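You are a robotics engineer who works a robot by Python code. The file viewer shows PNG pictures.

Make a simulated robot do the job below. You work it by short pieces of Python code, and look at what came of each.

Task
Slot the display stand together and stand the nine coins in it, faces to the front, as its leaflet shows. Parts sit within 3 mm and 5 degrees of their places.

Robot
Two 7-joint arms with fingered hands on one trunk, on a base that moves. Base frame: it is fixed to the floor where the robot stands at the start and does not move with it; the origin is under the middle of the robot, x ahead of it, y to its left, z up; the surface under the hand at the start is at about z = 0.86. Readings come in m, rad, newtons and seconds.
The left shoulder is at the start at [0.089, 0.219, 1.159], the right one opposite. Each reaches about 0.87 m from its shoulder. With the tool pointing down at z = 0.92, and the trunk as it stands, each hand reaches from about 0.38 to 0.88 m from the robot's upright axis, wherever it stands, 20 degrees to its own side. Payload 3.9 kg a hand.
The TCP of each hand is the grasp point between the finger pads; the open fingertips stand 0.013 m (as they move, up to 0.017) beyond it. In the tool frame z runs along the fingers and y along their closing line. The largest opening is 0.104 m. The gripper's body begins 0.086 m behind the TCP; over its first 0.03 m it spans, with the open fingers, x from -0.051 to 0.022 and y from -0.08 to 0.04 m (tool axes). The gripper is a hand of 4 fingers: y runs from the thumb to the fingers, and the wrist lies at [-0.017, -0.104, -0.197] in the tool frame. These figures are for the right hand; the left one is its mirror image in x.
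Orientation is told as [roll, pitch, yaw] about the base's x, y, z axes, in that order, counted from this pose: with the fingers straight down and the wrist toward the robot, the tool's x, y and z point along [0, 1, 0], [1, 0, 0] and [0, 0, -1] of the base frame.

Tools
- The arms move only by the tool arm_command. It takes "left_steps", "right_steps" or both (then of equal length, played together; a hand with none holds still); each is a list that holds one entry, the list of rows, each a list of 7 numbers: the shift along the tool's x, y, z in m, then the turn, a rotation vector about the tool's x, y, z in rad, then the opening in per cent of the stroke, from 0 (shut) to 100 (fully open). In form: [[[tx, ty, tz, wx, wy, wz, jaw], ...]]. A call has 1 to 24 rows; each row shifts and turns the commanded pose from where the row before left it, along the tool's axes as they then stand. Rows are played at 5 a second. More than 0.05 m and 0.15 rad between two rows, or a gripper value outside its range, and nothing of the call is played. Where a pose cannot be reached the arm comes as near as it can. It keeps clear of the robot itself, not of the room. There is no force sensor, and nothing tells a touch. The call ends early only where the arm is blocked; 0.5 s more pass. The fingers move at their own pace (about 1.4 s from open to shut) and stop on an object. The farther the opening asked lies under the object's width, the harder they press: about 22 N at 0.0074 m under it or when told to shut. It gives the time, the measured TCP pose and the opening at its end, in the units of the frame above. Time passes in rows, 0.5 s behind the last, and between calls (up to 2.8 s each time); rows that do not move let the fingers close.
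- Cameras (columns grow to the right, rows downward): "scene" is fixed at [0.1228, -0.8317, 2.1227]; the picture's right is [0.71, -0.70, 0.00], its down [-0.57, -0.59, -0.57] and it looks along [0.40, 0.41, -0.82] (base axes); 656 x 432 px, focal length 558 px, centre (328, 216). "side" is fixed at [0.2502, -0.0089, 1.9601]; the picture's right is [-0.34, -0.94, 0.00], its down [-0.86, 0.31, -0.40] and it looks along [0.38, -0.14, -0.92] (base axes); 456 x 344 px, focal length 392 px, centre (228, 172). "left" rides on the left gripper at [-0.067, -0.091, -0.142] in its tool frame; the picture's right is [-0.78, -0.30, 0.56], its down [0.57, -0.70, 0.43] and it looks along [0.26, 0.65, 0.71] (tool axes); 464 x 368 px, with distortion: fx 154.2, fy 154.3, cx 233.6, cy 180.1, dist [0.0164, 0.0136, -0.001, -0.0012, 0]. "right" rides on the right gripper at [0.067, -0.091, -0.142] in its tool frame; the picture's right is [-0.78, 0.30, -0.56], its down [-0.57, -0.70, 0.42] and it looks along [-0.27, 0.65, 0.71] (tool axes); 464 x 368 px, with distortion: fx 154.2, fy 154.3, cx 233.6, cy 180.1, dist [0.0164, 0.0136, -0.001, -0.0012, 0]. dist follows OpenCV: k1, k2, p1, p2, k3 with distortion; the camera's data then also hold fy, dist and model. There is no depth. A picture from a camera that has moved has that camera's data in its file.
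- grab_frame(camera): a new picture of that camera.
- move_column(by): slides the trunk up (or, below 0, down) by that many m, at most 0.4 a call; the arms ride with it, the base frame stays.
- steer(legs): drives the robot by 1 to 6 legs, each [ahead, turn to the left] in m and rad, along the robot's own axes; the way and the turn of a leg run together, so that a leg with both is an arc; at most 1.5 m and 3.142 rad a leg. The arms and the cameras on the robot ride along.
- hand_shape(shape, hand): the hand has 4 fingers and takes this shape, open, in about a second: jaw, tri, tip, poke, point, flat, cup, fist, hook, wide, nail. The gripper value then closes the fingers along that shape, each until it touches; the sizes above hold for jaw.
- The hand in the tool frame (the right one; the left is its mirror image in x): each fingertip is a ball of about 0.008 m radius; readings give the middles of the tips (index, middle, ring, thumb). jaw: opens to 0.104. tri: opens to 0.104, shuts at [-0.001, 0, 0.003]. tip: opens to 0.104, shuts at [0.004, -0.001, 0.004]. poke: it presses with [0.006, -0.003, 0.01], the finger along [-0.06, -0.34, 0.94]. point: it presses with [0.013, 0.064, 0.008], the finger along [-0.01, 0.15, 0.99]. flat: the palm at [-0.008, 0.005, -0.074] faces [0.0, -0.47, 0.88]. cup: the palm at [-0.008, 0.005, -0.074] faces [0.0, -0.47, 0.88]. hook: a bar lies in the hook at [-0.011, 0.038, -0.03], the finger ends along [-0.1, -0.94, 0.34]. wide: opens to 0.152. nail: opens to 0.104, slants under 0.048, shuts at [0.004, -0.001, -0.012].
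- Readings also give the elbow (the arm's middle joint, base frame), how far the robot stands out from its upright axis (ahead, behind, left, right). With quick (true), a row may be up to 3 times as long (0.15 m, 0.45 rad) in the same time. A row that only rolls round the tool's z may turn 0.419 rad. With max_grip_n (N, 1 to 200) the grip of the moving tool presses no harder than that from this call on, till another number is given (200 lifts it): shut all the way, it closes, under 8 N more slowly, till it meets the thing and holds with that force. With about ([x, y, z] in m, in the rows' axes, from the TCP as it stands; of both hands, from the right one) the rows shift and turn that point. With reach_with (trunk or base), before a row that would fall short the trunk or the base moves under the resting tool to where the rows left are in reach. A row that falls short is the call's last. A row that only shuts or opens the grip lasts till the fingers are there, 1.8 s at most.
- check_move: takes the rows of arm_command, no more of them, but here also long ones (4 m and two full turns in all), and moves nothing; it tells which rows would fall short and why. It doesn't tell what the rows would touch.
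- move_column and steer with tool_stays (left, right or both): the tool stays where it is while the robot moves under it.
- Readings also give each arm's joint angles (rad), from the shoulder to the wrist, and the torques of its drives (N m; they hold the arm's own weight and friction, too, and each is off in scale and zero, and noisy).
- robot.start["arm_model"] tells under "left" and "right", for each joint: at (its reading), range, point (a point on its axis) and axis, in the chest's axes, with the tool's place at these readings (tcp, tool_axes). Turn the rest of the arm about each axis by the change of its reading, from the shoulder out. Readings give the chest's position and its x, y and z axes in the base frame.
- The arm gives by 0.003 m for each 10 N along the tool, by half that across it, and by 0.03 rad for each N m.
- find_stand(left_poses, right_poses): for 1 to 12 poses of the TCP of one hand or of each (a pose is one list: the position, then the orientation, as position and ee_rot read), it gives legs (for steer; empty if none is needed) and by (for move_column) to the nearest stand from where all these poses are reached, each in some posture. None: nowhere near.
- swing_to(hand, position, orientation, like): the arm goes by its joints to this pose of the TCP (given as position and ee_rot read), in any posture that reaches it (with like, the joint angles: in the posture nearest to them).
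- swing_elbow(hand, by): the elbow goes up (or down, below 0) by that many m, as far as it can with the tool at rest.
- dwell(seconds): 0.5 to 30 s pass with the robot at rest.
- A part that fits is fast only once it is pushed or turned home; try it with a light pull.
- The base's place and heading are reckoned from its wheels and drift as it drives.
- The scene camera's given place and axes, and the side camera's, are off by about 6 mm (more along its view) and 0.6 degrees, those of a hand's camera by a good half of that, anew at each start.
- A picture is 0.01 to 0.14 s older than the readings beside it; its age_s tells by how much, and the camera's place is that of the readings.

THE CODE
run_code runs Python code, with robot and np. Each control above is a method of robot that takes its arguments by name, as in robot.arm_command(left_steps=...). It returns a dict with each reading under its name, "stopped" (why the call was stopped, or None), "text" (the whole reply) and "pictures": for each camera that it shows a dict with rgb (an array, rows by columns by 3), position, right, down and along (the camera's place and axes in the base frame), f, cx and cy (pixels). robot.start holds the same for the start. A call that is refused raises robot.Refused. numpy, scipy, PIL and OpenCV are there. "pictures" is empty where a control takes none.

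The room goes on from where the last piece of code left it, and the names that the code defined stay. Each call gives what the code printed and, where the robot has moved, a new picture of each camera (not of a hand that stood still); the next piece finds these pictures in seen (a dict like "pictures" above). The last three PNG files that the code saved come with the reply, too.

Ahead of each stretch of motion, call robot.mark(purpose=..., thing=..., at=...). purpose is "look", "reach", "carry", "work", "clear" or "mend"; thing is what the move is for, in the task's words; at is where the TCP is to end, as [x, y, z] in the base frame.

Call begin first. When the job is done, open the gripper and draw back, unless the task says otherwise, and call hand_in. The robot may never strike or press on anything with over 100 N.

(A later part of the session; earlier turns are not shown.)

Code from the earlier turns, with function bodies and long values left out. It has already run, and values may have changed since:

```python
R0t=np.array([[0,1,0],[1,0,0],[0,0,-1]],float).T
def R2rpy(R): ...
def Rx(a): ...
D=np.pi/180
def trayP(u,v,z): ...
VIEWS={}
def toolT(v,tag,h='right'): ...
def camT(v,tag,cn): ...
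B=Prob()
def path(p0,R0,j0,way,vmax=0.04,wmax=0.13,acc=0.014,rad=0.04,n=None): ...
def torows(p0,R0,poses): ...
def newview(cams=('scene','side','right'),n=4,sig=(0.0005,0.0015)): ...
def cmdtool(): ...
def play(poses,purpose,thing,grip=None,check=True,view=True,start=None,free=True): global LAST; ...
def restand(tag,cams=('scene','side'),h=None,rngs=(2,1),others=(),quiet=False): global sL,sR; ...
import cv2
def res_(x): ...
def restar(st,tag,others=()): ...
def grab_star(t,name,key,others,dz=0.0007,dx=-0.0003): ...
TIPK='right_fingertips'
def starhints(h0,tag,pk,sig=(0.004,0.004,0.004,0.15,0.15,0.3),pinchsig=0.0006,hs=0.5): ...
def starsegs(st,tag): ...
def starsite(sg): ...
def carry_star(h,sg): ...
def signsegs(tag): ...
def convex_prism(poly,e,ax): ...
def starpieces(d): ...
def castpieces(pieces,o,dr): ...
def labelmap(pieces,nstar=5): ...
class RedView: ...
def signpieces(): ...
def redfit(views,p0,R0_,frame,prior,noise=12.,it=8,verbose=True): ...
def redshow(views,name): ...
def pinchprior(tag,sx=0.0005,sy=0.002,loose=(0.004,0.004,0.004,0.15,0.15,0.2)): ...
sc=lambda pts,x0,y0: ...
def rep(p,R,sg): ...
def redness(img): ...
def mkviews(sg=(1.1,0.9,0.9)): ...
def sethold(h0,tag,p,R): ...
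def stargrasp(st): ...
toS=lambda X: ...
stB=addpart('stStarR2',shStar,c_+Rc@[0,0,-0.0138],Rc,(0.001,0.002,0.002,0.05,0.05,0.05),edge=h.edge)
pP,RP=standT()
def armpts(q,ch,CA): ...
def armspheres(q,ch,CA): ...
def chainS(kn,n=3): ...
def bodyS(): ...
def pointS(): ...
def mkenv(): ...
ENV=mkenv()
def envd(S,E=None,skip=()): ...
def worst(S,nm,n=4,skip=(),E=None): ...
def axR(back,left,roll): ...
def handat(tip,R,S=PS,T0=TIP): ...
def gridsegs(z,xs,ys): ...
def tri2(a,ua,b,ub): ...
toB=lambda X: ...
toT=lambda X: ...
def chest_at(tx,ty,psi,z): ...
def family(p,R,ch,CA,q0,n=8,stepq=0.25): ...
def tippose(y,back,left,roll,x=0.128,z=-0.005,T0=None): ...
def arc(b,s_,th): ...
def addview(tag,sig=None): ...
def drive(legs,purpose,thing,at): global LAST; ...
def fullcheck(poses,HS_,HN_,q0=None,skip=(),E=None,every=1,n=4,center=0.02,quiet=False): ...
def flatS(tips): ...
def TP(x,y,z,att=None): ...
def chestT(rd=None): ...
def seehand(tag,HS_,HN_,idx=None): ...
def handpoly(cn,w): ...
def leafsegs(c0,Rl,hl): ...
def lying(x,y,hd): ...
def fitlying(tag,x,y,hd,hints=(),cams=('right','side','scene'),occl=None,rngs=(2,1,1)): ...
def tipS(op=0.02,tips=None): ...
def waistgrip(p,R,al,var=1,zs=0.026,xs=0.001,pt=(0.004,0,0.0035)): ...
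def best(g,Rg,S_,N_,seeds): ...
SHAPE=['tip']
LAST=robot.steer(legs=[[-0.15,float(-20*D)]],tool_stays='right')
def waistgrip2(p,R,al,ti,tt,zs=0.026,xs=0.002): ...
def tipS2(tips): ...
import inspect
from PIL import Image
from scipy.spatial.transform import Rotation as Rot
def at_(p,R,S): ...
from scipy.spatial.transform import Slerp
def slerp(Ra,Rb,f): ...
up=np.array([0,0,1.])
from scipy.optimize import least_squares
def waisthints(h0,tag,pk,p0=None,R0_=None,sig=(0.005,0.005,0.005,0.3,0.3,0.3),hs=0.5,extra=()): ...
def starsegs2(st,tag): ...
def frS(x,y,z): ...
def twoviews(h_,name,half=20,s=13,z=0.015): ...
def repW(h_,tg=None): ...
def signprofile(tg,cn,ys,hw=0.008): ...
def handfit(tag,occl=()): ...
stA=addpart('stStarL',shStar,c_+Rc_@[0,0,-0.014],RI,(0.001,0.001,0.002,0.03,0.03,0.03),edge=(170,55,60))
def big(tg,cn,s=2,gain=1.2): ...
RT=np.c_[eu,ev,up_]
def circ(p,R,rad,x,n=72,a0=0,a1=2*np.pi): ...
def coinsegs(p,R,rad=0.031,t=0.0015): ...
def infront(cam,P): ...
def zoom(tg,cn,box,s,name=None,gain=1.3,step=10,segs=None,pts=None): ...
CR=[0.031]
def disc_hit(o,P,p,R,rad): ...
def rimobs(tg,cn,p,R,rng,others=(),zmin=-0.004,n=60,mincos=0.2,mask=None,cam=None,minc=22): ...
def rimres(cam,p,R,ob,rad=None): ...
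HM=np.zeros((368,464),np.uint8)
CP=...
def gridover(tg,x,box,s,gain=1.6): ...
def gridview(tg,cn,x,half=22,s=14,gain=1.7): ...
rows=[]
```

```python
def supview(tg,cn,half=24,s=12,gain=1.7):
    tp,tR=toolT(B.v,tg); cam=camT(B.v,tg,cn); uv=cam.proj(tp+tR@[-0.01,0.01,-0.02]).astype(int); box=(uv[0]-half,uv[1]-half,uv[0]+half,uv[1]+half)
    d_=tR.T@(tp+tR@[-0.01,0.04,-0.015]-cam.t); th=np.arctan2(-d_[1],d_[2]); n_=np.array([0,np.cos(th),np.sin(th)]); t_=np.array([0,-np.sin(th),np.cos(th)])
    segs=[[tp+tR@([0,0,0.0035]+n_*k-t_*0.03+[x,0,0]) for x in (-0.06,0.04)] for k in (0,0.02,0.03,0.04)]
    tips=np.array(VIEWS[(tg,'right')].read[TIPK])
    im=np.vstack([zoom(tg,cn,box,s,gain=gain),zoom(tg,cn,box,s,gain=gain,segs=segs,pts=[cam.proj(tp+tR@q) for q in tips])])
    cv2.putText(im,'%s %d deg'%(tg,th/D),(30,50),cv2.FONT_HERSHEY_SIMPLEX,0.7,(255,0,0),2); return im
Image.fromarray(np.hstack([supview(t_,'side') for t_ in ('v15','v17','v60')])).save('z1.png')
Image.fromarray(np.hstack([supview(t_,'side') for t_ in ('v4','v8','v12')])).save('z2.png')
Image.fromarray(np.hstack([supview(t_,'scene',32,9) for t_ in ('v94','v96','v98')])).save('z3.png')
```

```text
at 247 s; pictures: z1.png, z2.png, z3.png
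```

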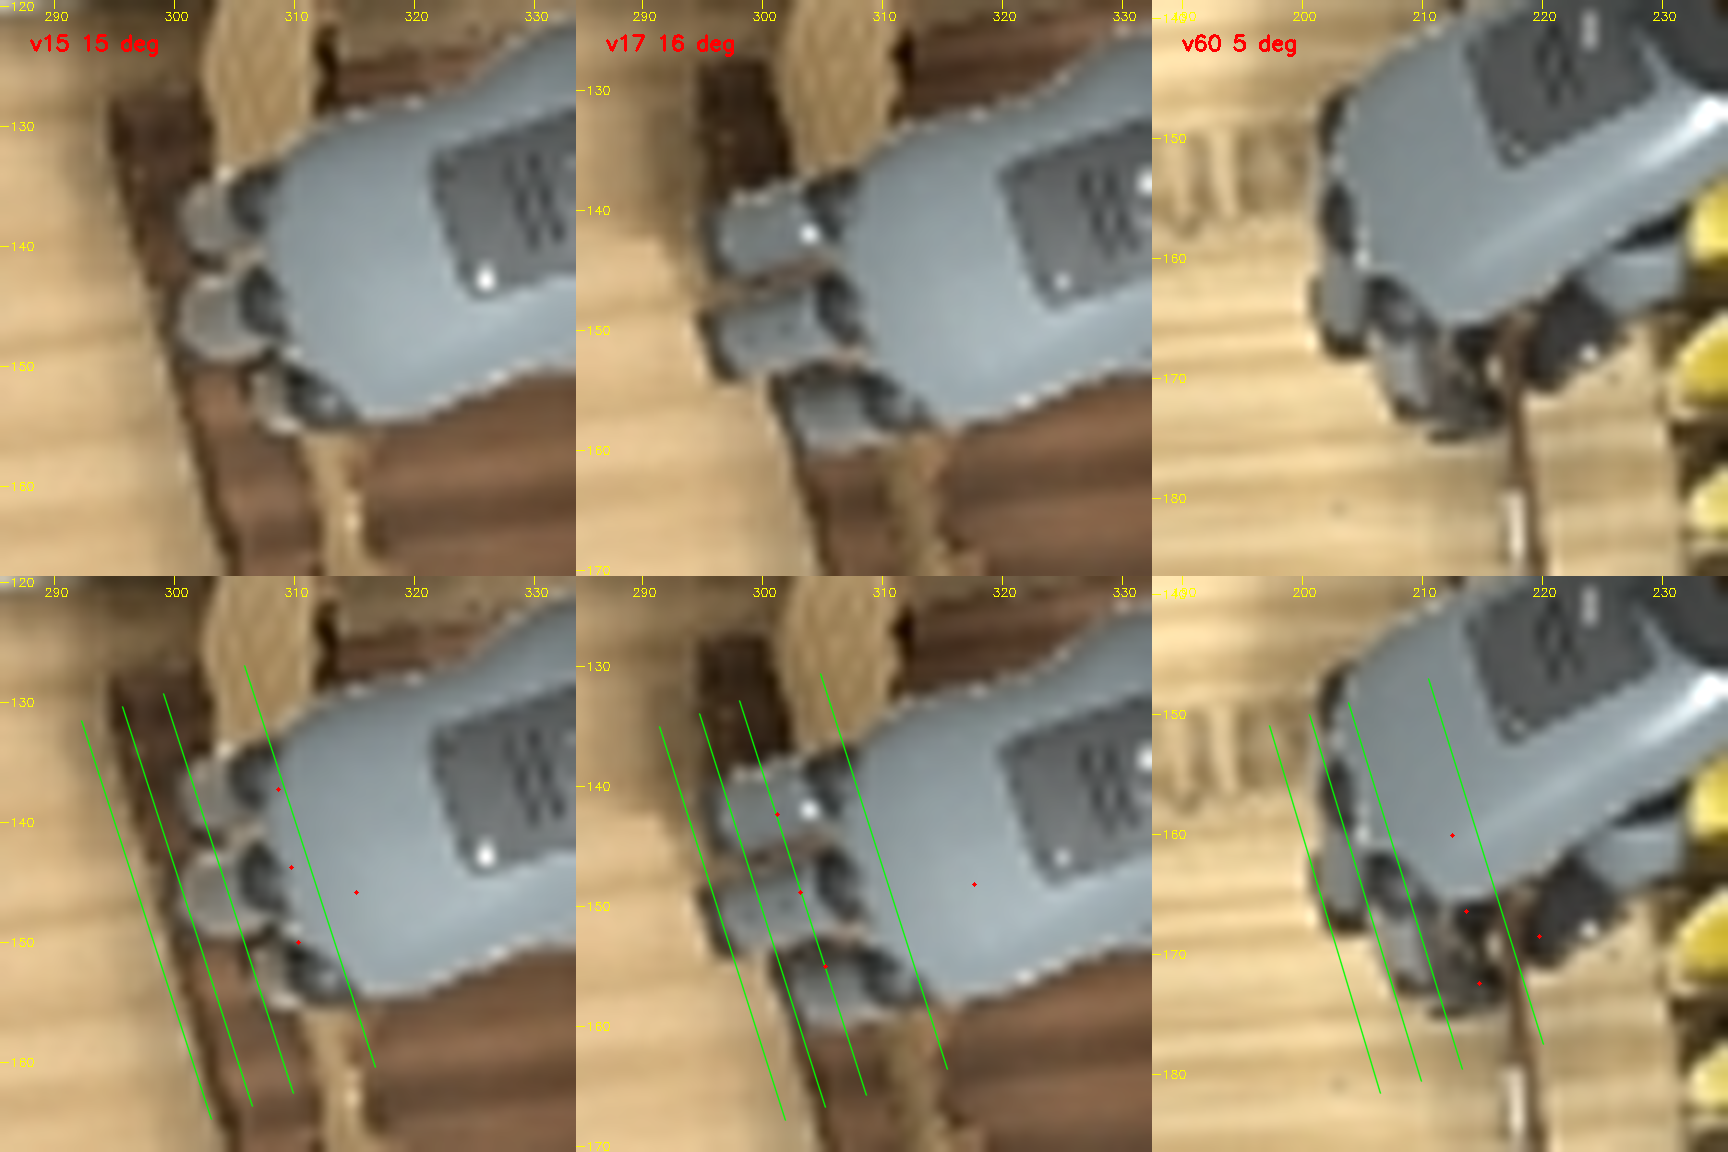

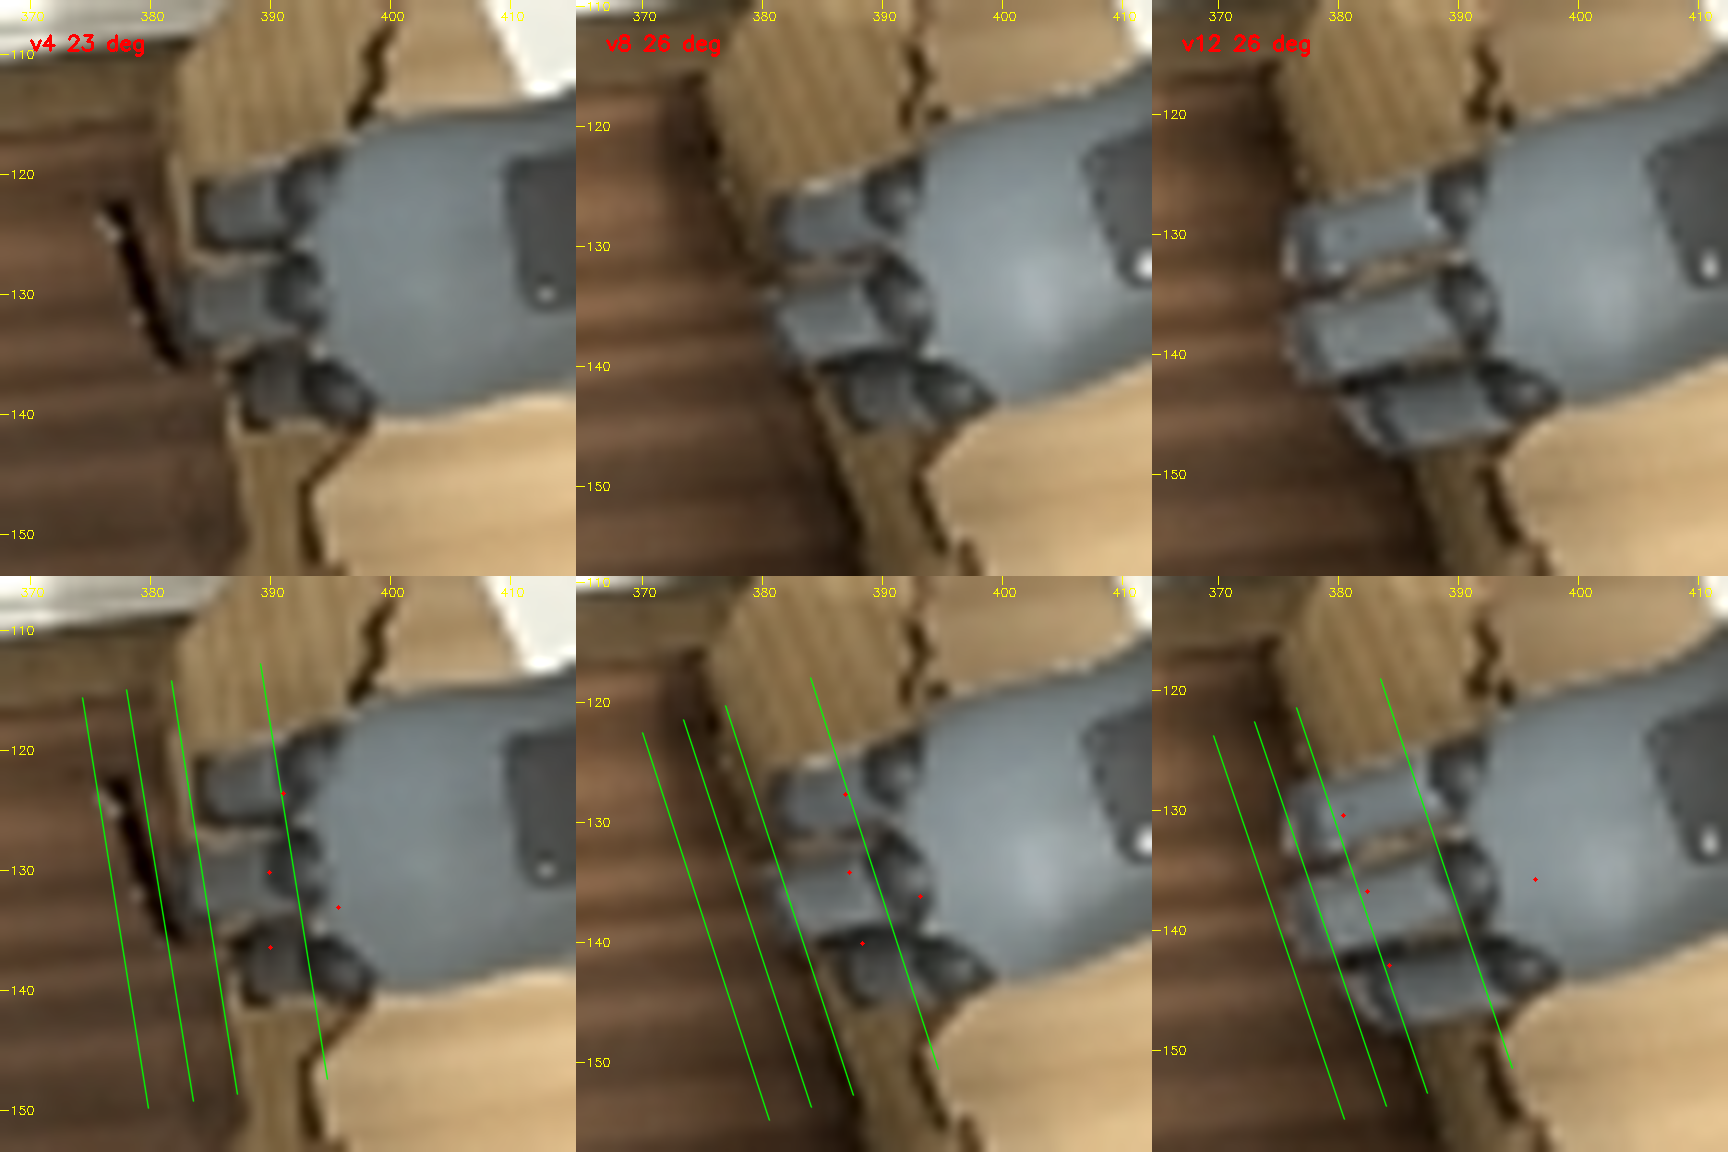

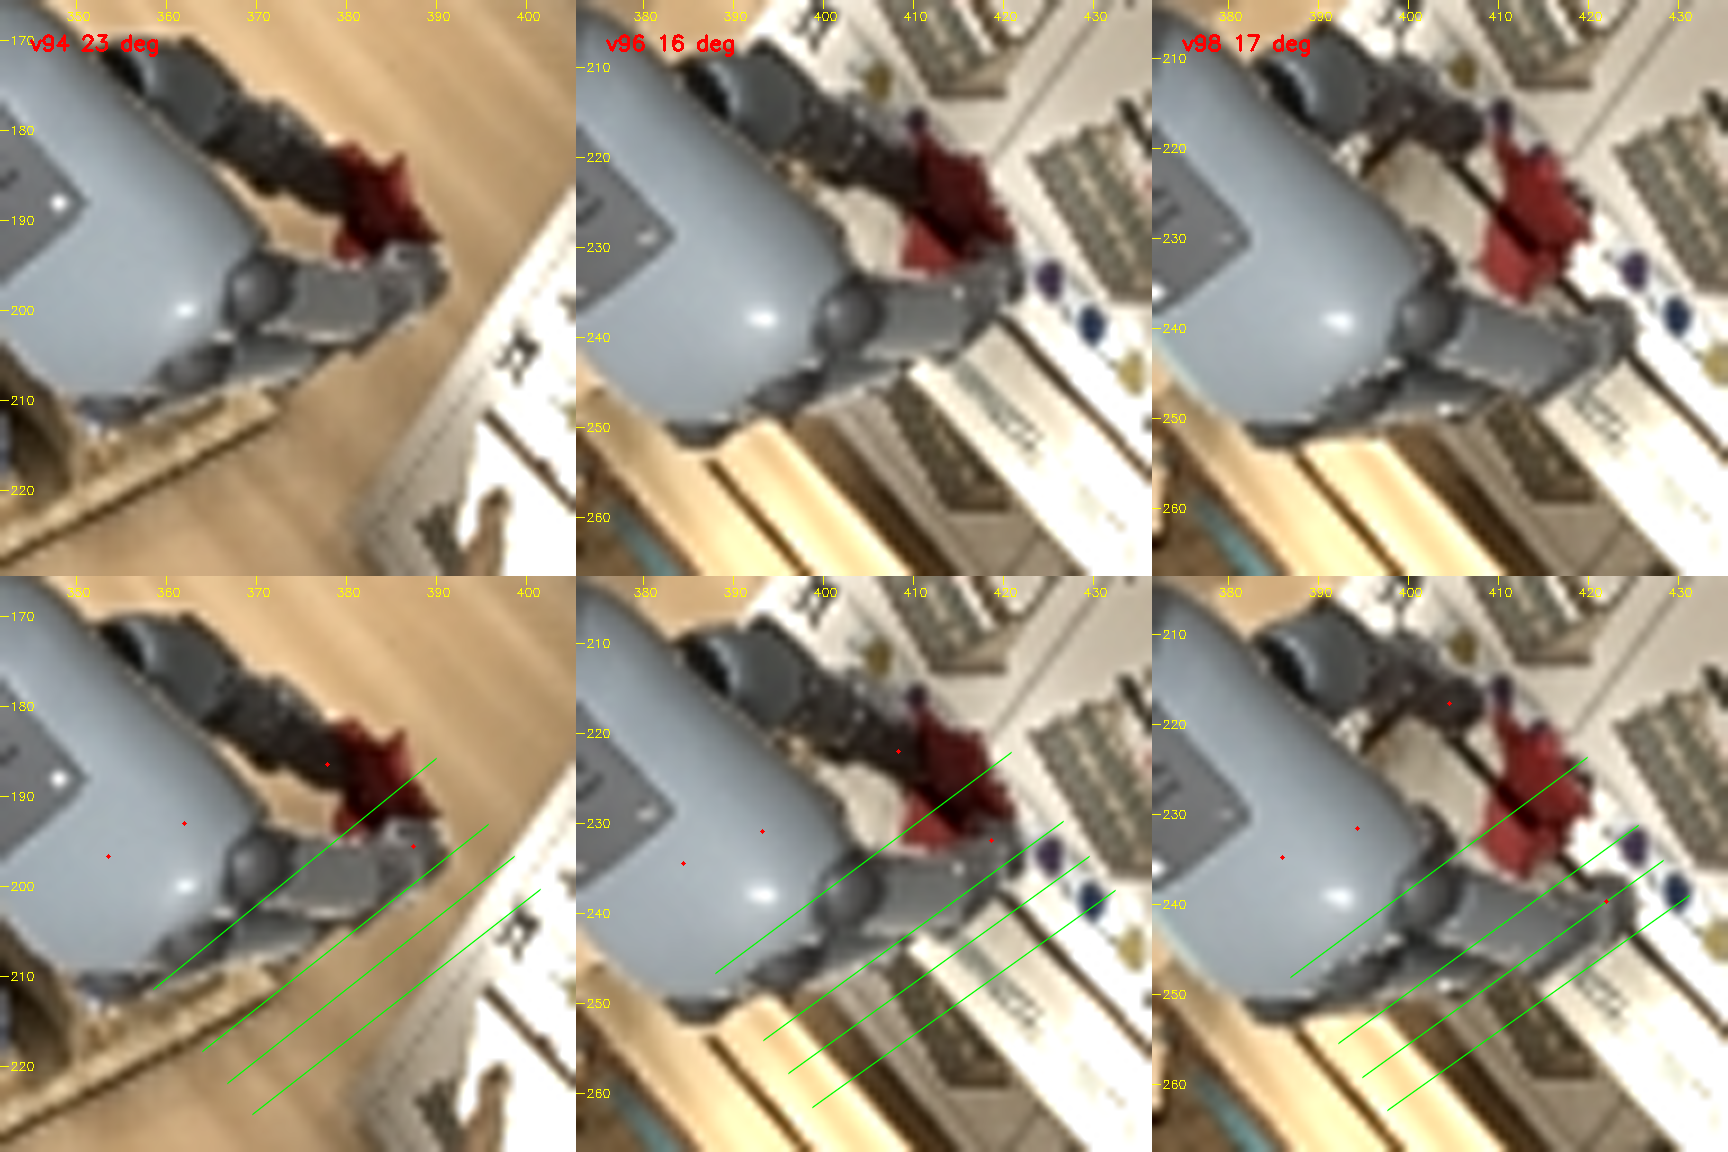

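```python
def jawS(w):
    """w: gap between the tip balls"""
    e=w/2; S=[]; nm=[]
    for name,x0,x1,z0,yd,yp in (('index',0.0075,0.012,0.004,0.017,0.027),('middle',-0.011,-0.011,0.004,0.023,0.037),('ring',-0.0305,-0.035,0.0,0.018,0.031)):
        a=chainS([(x0,0.008+e,z0,0.008),(x0*0.7+x1*0.3,yd+e,z0-0.015,0.0085),(x0*0.3+x1*0.7,yp+0.9*e,z0-0.042,0.0095),(x1,0.030 if name!='index' else 0.027,-0.078,0.012)],4); S+=a; nm+=[name]*len(a)
    a=chainS([(0,-0.008-e,0.003,0.008),(0.001,-0.017-0.9*e,-0.013,0.0095),(0.003,-0.030-0.6*e,-0.036,0.0115),(0.004,-0.038-0.1*e,-0.066,0.016)],4); S+=a; nm+=['thumb']*len(a)
    a,b=bodyS(); return np.array(S+a),nm+b
def sphview(tg,cn,half=24,s=12,gain=1.7,fn=None,ctr=(-0.005,-0.005,-0.025)):
    tp,tR=toolT(B.v,tg); cam=camT(B.v,tg,cn); uv=cam.proj(tp+tR@ctr).astype(int); box=(uv[0]-half,uv[1]-half,uv[0]+half,uv[1]+half)
    tips=np.array(VIEWS[(tg,'right')].read[TIPK]); S,nm=(fn or jawS)(max(tips[0,1]-tips[3,1]-0.016,0)); a_=zoom(tg,cn,box,s,gain=gain); b_=a_.copy()
    for g_,col in (('thumb',(0,255,0)),('index',(255,255,0)),('middle',(255,0,0)),('ring',(0,255,255))):
        m=np.zeros(a_.shape[:2],np.uint8)
        for q,n in zip(S,nm):
            if n!=g_: continue
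            P=tp+tR@q[:3]; L=(P-cam.t)@cam.R; c0=(cam.proj(P)-box[:2]+0.5)*s-0.5; cv2.circle(m,tuple(c0.round().astype(int).tolist()),int(q[3]*cam.f/L[2]*s),255,-1)
        cv2.drawContours(b_,cv2.findContours(m,cv2.RETR_EXTERNAL,cv2.CHAIN_APPROX_NONE)[0],-1,col,1)
    return np.vstack([a_,b_])
Image.fromarray(np.hstack([sphview(t_,'scene') for t_ in ('v72','v73','v67')])).save('z1.png')
Image.fromarray(np.hstack([sphview('v34','side'),sphview('v19','side'),sphview('v96','scene',32,9)])).save('z2.png')
Image.fromarray(np.hstack([sphview(t_,'right',48,7,ctr=(0,-0.01,-0.025)) for t_ in ('v67','v70')])).save('z3.png')
```

```text
at 247 s; pictures: z1.png, z2.png, z3.png
```

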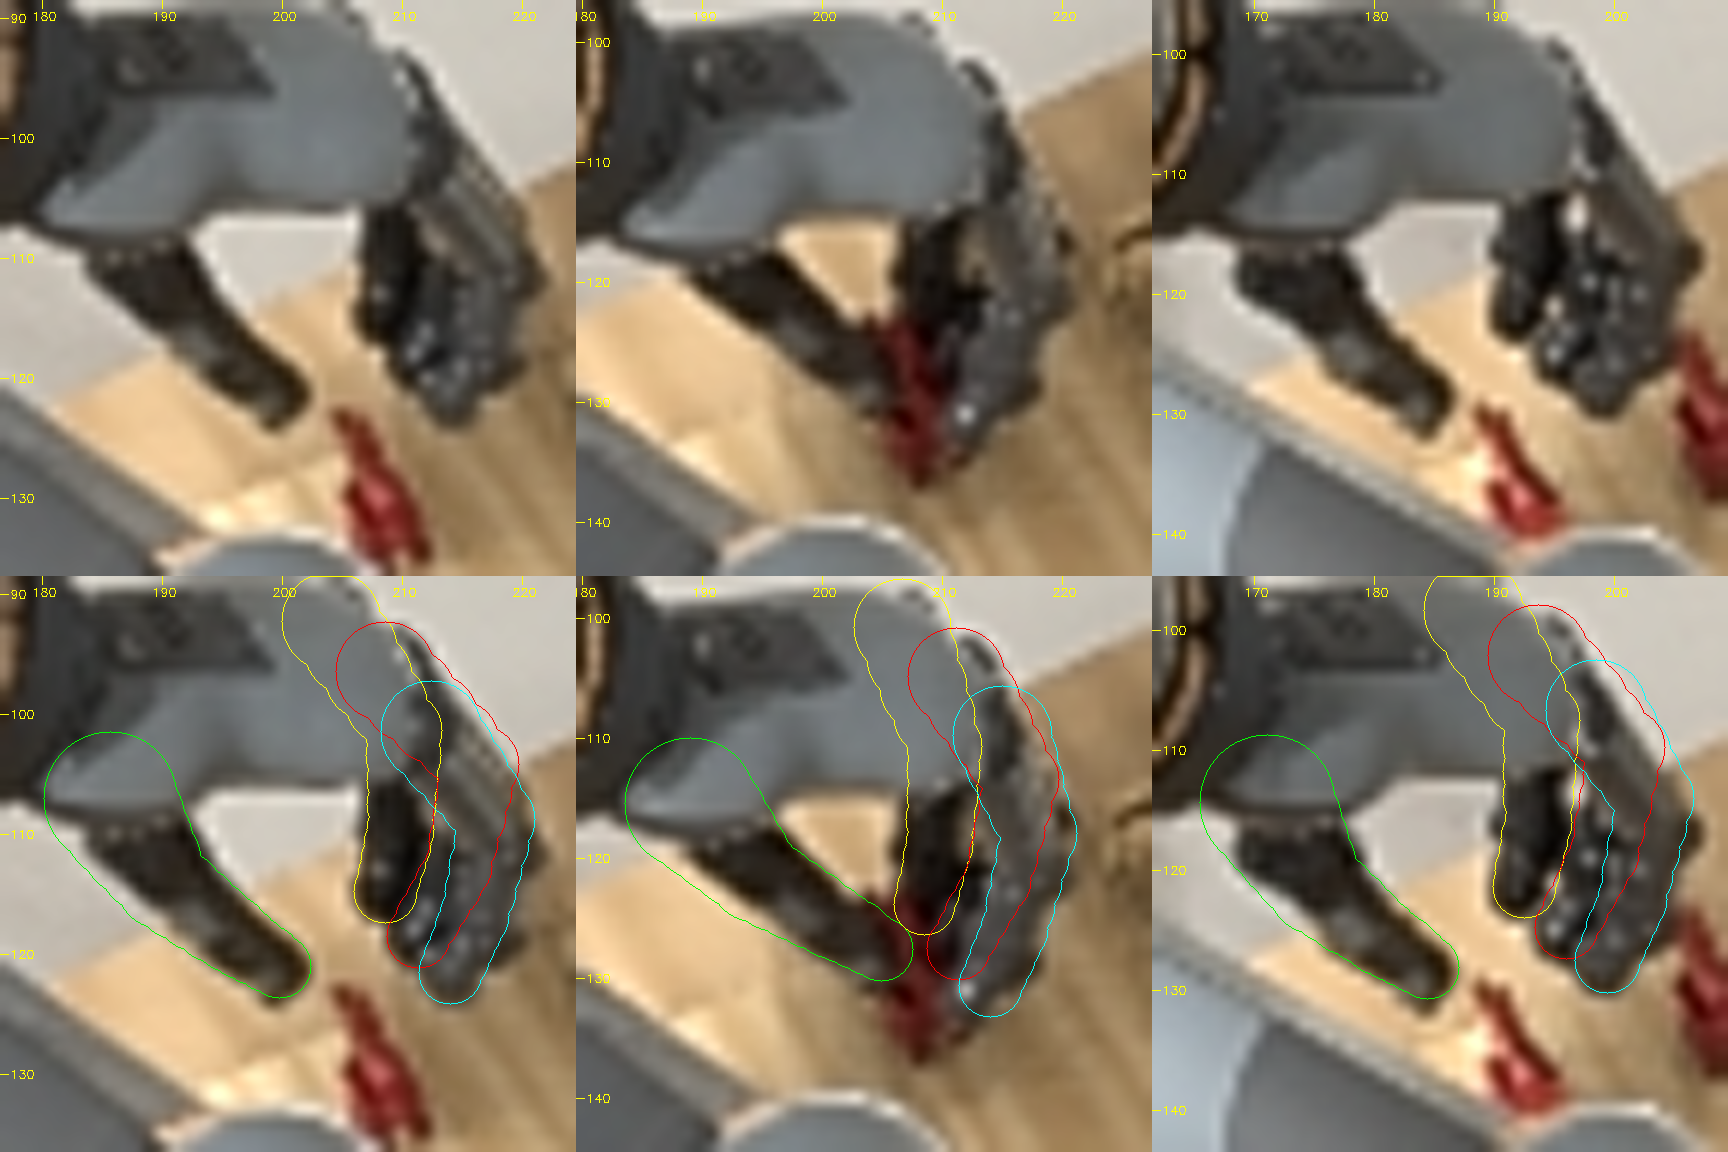

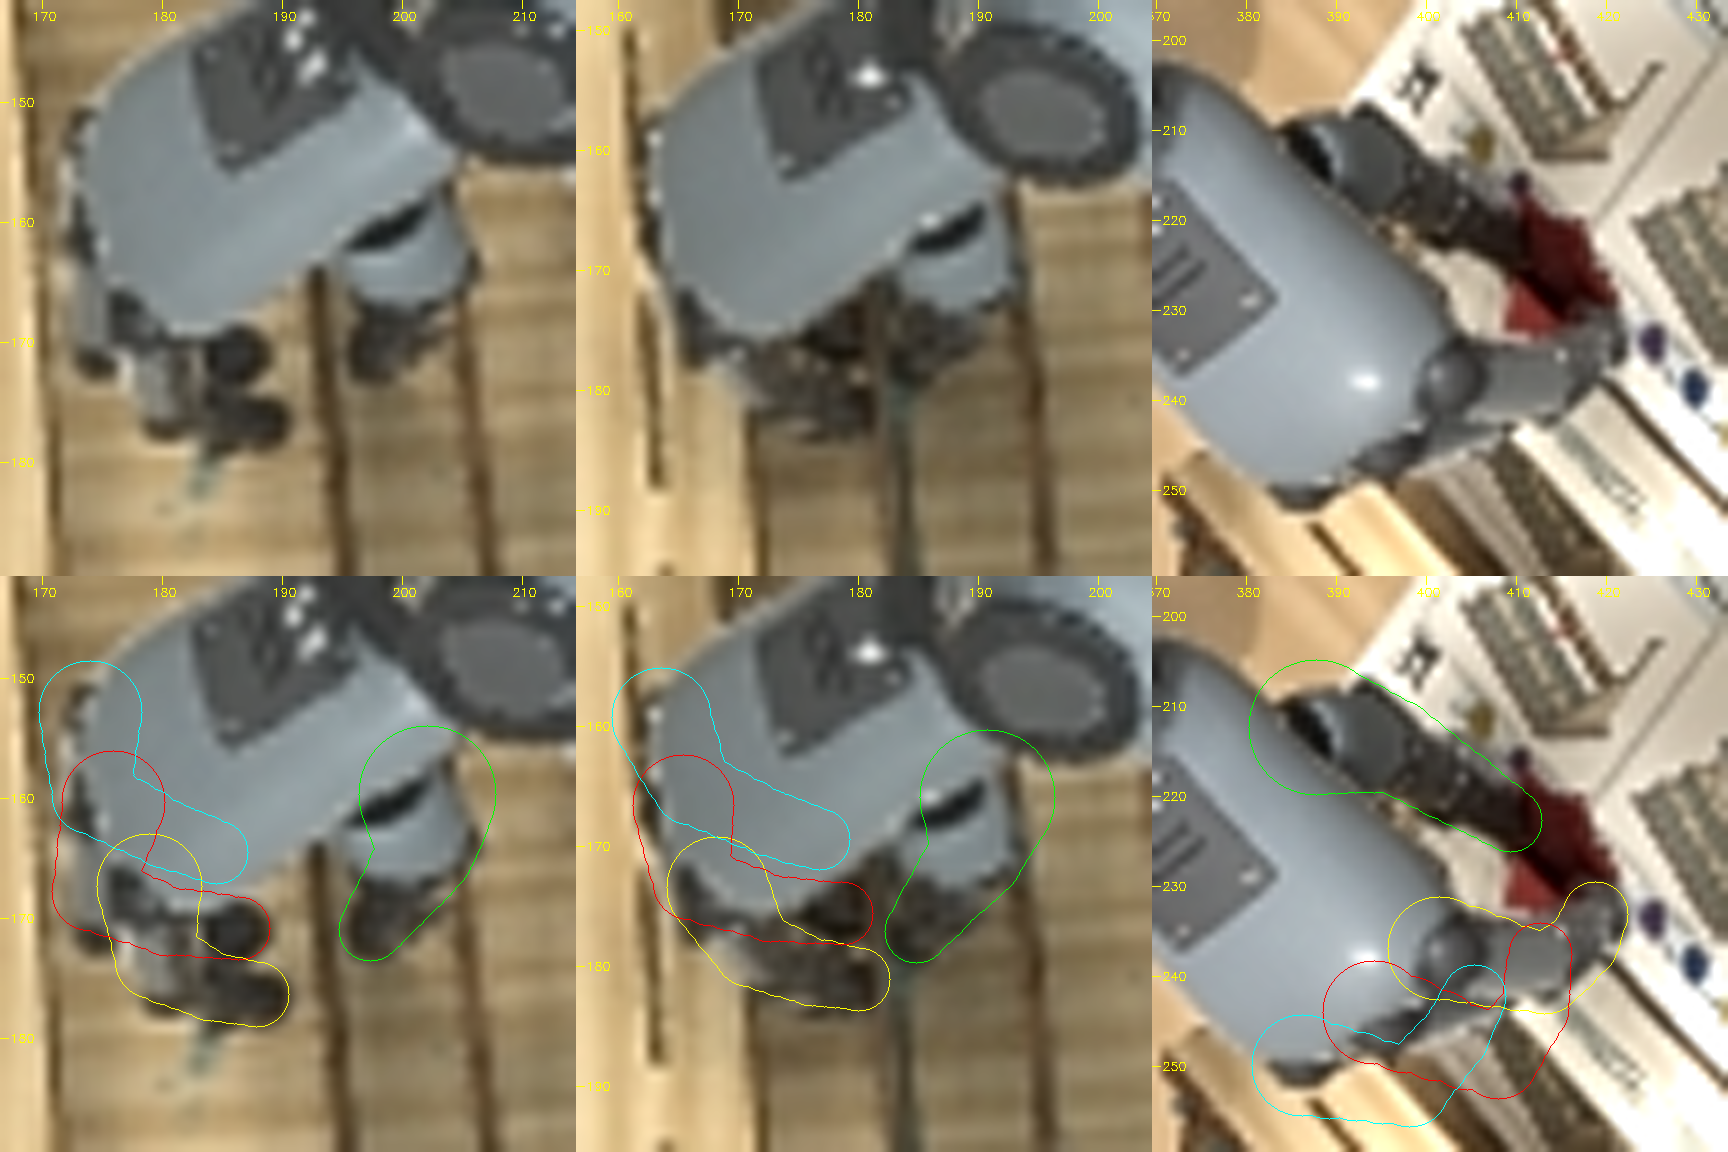

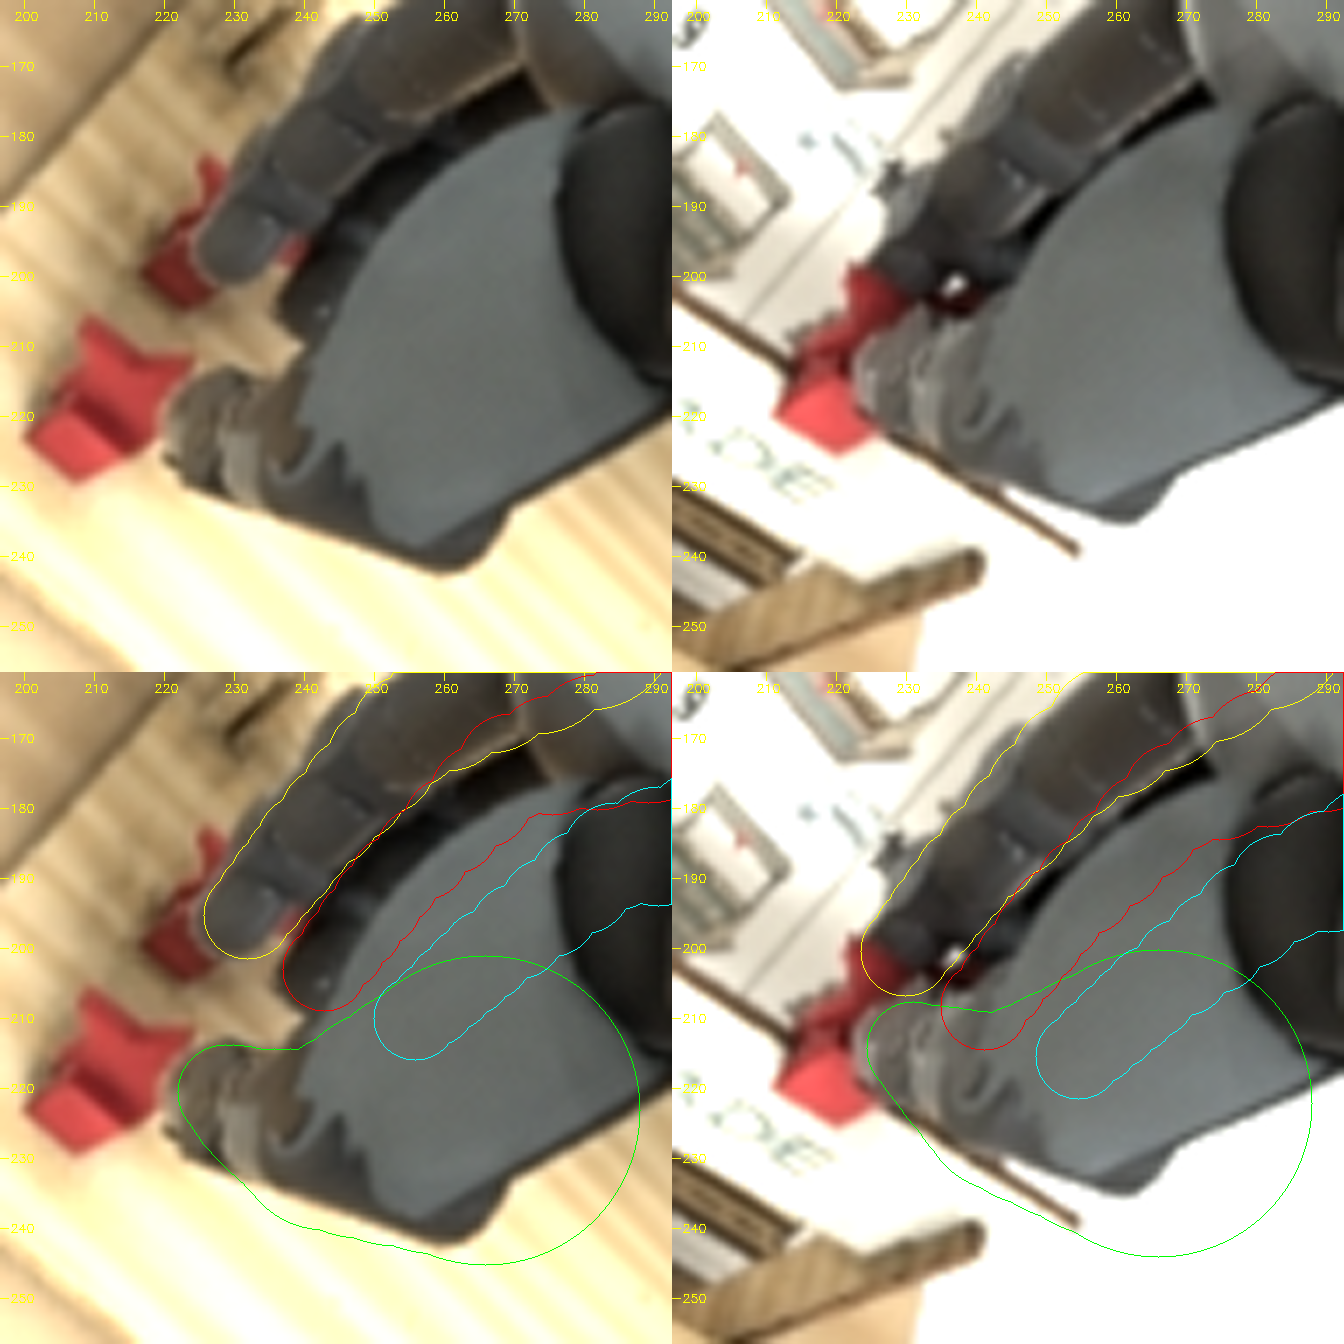

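```python
def triS(w):
    e=w/2; S=[]; nm=[]
    for name,x0,x1,z0,yd,yp in (('index',0.0075,0.012,0.004,0.0185,0.026),('middle',-0.011,-0.011,0.004,0.0245,0.036)):
        a=chainS([(x0,0.008+e,z0,0.008),(x0*0.7+x1*0.3,yd+e,z0-0.0125,0.0085),(x0*0.3+x1*0.7,yp+0.9*e,z0-0.035,0.009),(x1,0.030 if name!='index' else 0.027,-0.076,0.012)],4); S+=a; nm+=[name]*len(a)
    a=chainS([(-0.035,0.026,-0.076,0.012),(-0.035,0.02,-0.033,0.011),(-0.033,0.0,-0.03,0.01),(-0.03,-0.008,-0.054,0.009)],2); S+=a; nm+=['ring']*len(a)
    a=chainS([(0,-0.008-e,0.003,0.008),(0.001,-0.017-0.9*e,-0.013,0.009),(0.003,-0.029-0.6*e,-0.036,0.011),(0.004,-0.036-0.1*e,-0.066,0.016)],4); S+=a; nm+=['thumb']*len(a)
    a,b=bodyS(); return np.array(S+a),nm+b
def envd(S,E=None,skip=()):
    E=E or ENV; ks=[k for k in E if k not in skip]; out=np.empty((len(ks),len(S)))
    for i,k in enumerate(ks):
        c0,R,hl=E[k]; L=(S[:,:3]-c0)@R
        q=np.abs(L)-hl if len(hl)==3 else np.c_[np.abs(L[:,0])-hl[0],np.hypot(L[:,1],L[:,2])-hl[1]]
        out[i]=np.linalg.norm(np.maximum(q,0),axis=1)+np.minimum(q.max(1),0)-S[:,3]
    return out,ks
print({k:[(toS(v[0])*1000).round(0).tolist(),(np.array(v[2])*1000).round(0).tolist()] for k,v in ENV.items()})
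ENV.pop('coins',None); ENV.pop('starB',None)
for i,(p,R) in enumerate(CP): ENV['coin%d'%i]=(p,R,np.array([0.0015,0.0317]))
ENV['holders']=(trayP(0.7155,-0.0483,0.881),RT,np.array([0.162,0.034,0.014]))
for sg,n_ in ((1,'L'),(-1,'R')):
    c0,R_=starsite(sg); ENV['clip'+n_]=(c0+R_@[0,0,-0.014+0.0113],R_,np.array([0.0085,0.009,0.0113])); ENV['star'+n_]=(c0+R_@[0,0,0.018],R_,np.array([0.0035,0.02]))
PIN=np.array([-0.002,0,0.0035]); NAT=6.
def holdpose(depth=0.012,nat=NAT):
    """coin in the tool frame"""
    R=Rx(nat*D)@R0t; return PIN-R[:,2]*(CR[0]-depth),R
print(holdpose())
def tool_at(hold,p,R): tR=R@hold[1].T; return p-tR@hold[0],tR
for th in (4,6,9):
  for dep in (0.010,0.013,0.016):
    g,Rg=tool_at(holdpose(dep,th),*CP[5]); S_,N_=triS(0.011); print(th,dep,worst(at_(g,Rg,S_),N_,5,skip=('coin5',)))
print(R2rpy(Rg)/D)
```

```text
{'plate': [[-3.0, -0.0, -8.0], [110.0, 140.0, 8.0]], 'sign': [[88.0, 0.0, 187.0], [2.0, 135.0, 27.0]], 'starB': [[88.0, -70.0, 226.0], [8.0, 20.0, 26.0]], 'shelf0': [[-70.0, -0.0, 34.0], [22.0, 134.0, 6.0]], 'riser0': [[-85.0, 0.0, 16.0], [2.0, 135.0, 12.0]], 'shelf1': [[-10.0, 0.0, 70.0], [22.0, 134.0, 6.0]], 'riser1': [[-25.0, 0.0, 51.0], [2.0, 135.0, 12.0]], 'shelf2': [[50.0, 0.0, 105.0], [22.0, 134.0, 6.0]], 'riser2': [[35.0, -0.0, 86.0], [2.0, 135.0, 12.0]], 'post1': [[88.0, 120.0, 100.0], [10.0, 2.0, 100.0]], 'side10': [[2.0, 120.0, 14.0], [97.0, 2.0, 14.0]], 'side11': [[32.0, 120.0, 32.0], [67.0, 2.0, 32.0]], 'side12': [[62.0, 120.0, 49.0], [37.0, 2.0, 49.0]], 'post-1': [[88.0, -120.0, 100.0], [10.0, 2.0, 100.0]], 'side-10': [[2.0, -120.0, 14.0], [97.0, 2.0, 14.0]], 'side-11': [[32.0, -120.0, 32.0], [67.0, 2.0, 32.0]], 'side-12': [[62.0, -120.0, 49.0], [37.0, 2.0, 49.0]], 'leaflet': [[219.0, 27.0, 113.0], [213.0, 151.0, 2.0]], 'wallshelf':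 [[237.0, 332.0, 622.0], [130.0, 800.0, 175.0]], 'table': [[57.0, 318.0, -48.0], [290.0, 590.0, 31.0]], 'tray': [[-7.0, 562.0, -15.0], [170.0, 270.0, 5.0]], 'coins': [[-17.0, 333.0, 22.0], [155.0, 33.0, 32.0]]}
(array([-0.002, -0.002,  0.023]), array([[ 0.    ,  1.    ,  0.    ],
       [ 0.9945,  0.    ,  0.1045],
       [ 0.1045,  0.    , -0.9945]]))
4 0.01 middle-coin6 -1; thumb-coin4 5; index-coin6 5; thumb-holders 16; middle-holders 17
4 0.013 middle-coin6 -2; thumb-coin4 3; index-coin6 4; thumb-holders 13; middle-holders 14
4 0.016 middle-coin6 -3; thumb-coin4 1; index-coin6 3; thumb-holders 10; middle-holders 11
6 0.01 middle-coin6 0; thumb-coin4 4; index-coin6 6; thumb-holders 16; middle-holders 17
6 0.013 middle-coin6 -1; thumb-coin4 2; index-coin6 5; thumb-holders 13; middle-holders 14
6 0.016 middle-coin6 -2; thumb-coin4 0; index-coin6 4; thumb-holders 10; middle-holders 11
9 0.01 middle-coin6 2; thumb-coin4 2; index-coin6 7; thumb-holders 15; middle-holders 18
9 0.013 thumb-coin4 0; middle-coin6 0; index-coin6 6; thumb-holders 12; middle-holders 15
9 0.016 thumb-coin4 -1; middle-coin6 -1; index-coin6 5; thumb-holders 9; middle-holders 12
[  0.0022  -8.3891 -11.7152]
at 247 s; pictures: none, as the robot has not moved
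```

```python
tp,tR=cmdtool()
g,Rg=tool_at(holdpose(0.0105,8),*CP[3])
mid=Slerp([0,1],Rot.from_matrix([tR,Rg])); print('turn',np.linalg.norm(Rot.from_matrix(tR.T@Rg).as_rotvec())/D,(toS(g)*1000).round(0))
back=tp+RP@[-0.034,0,0.026]
way=[(back,tR,46),(frS(-10,190,235),mid(0.55).as_matrix(),46),(g+up*0.08,Rg,46)]
ps=path(tp,tR,46,way,vmax=0.045,wmax=0.14,acc=0.014,rad=[0.02,0.08,0]); print(len(ps))
S_,N_=tipS2(np.array(LAST[TIPK]))
q_=fullcheck(ps,S_,N_)
print(robot.check_move(right_steps=[torows(tp,tR,ps)])['text'])
```

```text
turn 109.48132858321438 [-49. 337.  44.]
18
0 e 0.000 m 0.21 [ 0.54  0.53 -0.04  1.67 -0.31 -1.8   2.3 ] ttip-starL 6; itip-starL 6; thumb-starL 9; itip-sign 10
1 e 0.000 m 0.23 [ 0.57  0.33  0.12  1.71 -0.53 -1.77  2.1 ] ttip-starL 21; itip-starL 21; thumb-starL 25; index-starL 27
2 e 0.000 m 0.29 [ 0.59  0.18  0.22  1.76 -0.69 -1.71  1.9 ] itip-starL 30; index-starL 35; itip-clipL 36; ttip-starL 39
3 e 0.000 m 0.36 [ 0.59  0.08  0.26  1.8  -0.75 -1.65  1.72] itip-starL 32; index-starL 36; itip-clipL 36
4 e 0.000 m 0.39 [ 0.57  0.03  0.26  1.85 -0.75 -1.62  1.58] itip-starL 36; itip-clipL 39; index-starL 39
5 e 0.000 m 0.39 [ 0.55  0.01  0.23  1.89 -0.73 -1.61  1.45] 
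6 e 0.000 m 0.39 [ 0.53  0.01  0.2   1.94 -0.69 -1.62  1.33] 
7 e 0.000 m 0.37 [ 0.51  0.01  0.17  1.97 -0.65 -1.63  1.22] 
8 e 0.000 m 0.36 [ 0.5   0.02  0.14  2.   -0.61 -1.65  1.11] 
9 e 0.000 m 0.35 [ 0.48  0.03  0.1   2.02 -0.56 -1.66  1.02] 
10 e 0.000 m 0.34 [ 0.45  0.03  0.05  2.04 -0.52 -1.67  0.94] 
11 e 0.000 m 0.34 [ 0.42  0.05 -0.01  2.04 -0.47 -1.67  0.88] 
12 e 0.000 m 0.34 [ 0.4   0.06 -0.07  2.04 -0.42 -1.67  0.82] 
13 e 0.000 m 0.34 [ 0.38  0.08 -0.13  2.02 -0.38 -1.67  0.77] 
14 e 0.000 m 0.34 [ 0.38  0.11 -0.19  2.   -0.33 -1.67  0.72] 
15 e 0.000 m 0.34 [ 0.38  0.13 -0.25  1.98 -0.28 -1.66  0.68] 
16 e 0.000 m 0.34 [ 0.38  0.15 -0.28  1.96 -0.24 -1.67  0.66] 
17 e 0.000 m 0.34 [ 0.39  0.16 -0.3   1.96 -0.22 -1.67  0.66] 
every row is in reach
right fingertips at the last pose, as now bent (base frame): [[0.686, -0.187, 1.001], [0.642, -0.199, 1.048], [0.634, -0.217, 1.055], [0.621, -0.184, 0.995]]
at 247 s; pictures: scene, side
```

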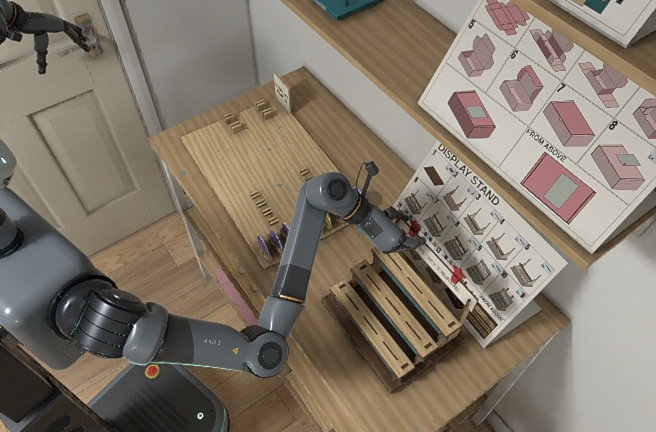

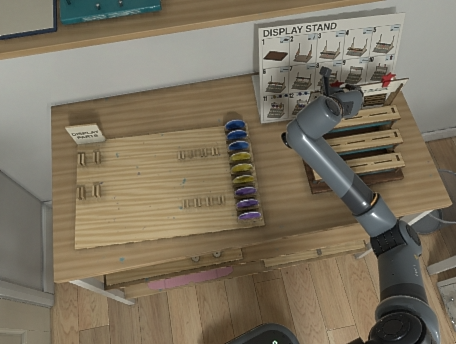

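```python
tg_=play(ps,'reach','yellow coin',start=(tp,tR))
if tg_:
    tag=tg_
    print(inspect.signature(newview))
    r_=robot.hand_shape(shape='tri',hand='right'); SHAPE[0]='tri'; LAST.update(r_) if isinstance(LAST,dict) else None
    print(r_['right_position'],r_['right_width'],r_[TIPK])
```

```text
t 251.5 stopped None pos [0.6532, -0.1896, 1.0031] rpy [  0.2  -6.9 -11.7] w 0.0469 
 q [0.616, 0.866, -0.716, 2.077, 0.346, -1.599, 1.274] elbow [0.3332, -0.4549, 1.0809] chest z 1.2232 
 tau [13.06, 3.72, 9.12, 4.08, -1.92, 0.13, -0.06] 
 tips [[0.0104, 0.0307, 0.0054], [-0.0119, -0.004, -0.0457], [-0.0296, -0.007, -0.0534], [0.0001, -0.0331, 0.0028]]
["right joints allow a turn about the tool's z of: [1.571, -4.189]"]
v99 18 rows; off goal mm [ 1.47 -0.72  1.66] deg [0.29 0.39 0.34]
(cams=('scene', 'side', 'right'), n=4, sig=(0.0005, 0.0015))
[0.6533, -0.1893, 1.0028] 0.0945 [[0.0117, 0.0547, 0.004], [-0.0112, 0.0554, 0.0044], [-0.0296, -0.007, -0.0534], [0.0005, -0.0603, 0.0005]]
at 252 s; pictures: scene, right, side
```

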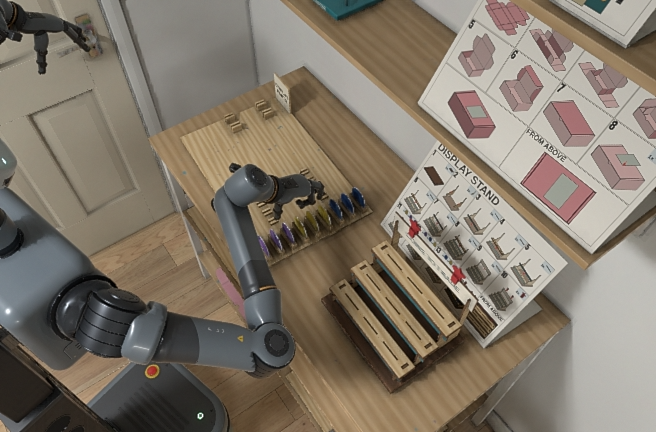

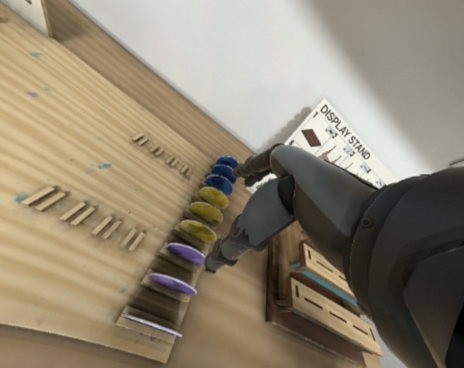

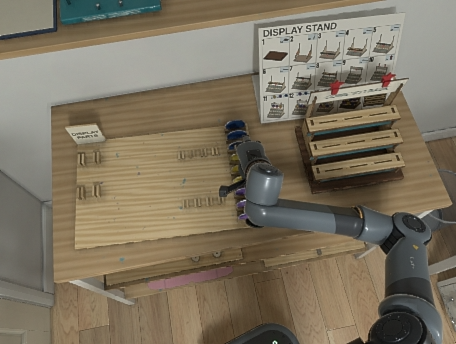

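```python
restand(tag,cams=('scene','side'),quiet=False)
ims=[]
for cn,box in (('scene',(385,205,485,305)),('side',(305,55,405,155))):
    ims.append(np.vstack([zoom(tag,cn,box,8,gain=1.3,segs=sg_) for sg_ in (None,starsegs2(stA,tag)+starsegs2(stB,tag)+signsegs(tag))]))
Image.fromarray(np.hstack(ims)).save('z1.png')
def trayfit(tg,idx,present,show_=True):
    """shift of the coins as this hand picture sees them, against the stored places"""
    cam=camT(B.v,tg,'right'); o=np.zeros(3)
    for rng in (3,1.5,1.5):
        OB={i:rimobs(tg,'right',CP[i][0]+o,CP[i][1],rng,[(CP[j][0]+o,CP[j][1]) for j in present if j!=i],mask=HM,cam=cam) for i in idx}; OB={i:b for i,b in OB.items() if len(b)>2}
        res=least_squares(lambda x:np.concatenate([rimres(cam,CP[i][0]+x,CP[i][1],b)/0.4 for i,b in OB.items()]+[x/0.002]),o,loss='soft_l1',x_scale=1e-3); o=res.x
    if show_: print('coins seen shifted (u,v,z) mm',(RT.T@o*1000).round(2),'n',{i:len(b) for i,b in OB.items()},'rms %.2f'%np.sqrt(np.mean(res.fun**2)))
    return o
present=list(range(9))
o_=trayfit(tag,range(1,7),present)
zoom(tag,'right',(110,145,290,345),5,'z2.png',segs=sum([coinsegs(p+o_,R,CR[0],0.0012) for p,R in CP],[]))
```

```text
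sideL at [  0.69 119.74   0.59] [-0.01 -0.02  0.04]
   sideR at [  -0.36 -120.04    0.43] [-0.17  0.05 -0.1 ]
   stT1 at [-65.27   0.65  40.89] [-0.   -0.   -0.02]
   stT2 at [-4.96 -0.27 75.76] [ 0.01  0.   -0.08]
   stT3 at [ 55.06   0.3  110.89] [ 0.01  0.   -0.03]
   stR1 at [-85.18  -0.26  27.29] [ 0.03 -0.49 -0.55]
   stR2 at [-24.8   -0.35  61.45] [ 0.02 -0.44 -0.14]
   stR3 at [34.82  0.46 97.88] [ 0.02 -0.47 -0.05]
   stS at [ 87.94  -0.19 214.27] [-0.02  0.17 -0.08]
('v99', 'scene') sideL@v99:18/0.6 sideR@v99:20/1.0 stT1@v99:16/0.5 stT2@v99:16/0.4 stT3@v99:16/0.6 stR1@v99:16/0.6 stR2@v99:15/0.2 stR3@v99:16/0.2 stS@v99:33/0.5
('v99', 'side') sideL@v99:15/0.7 sideR@v99:14/0.7 stT1@v99:15/0.5 stT2@v99:16/0.4 stT3@v99:16/0.5 stR1@v99:12/0.7 stR2@v99:15/0.2 stR3@v99:15/0.2 stS@v99:30/0.4
coins seen shifted (u,v,z) mm [ 4.07  0.22 -1.08] n {1: 24, 2: 24, 3: 19, 4: 14, 5: 11, 6: 11} rms 0.50
at 252 s; pictures: z1.png, z2.png
```

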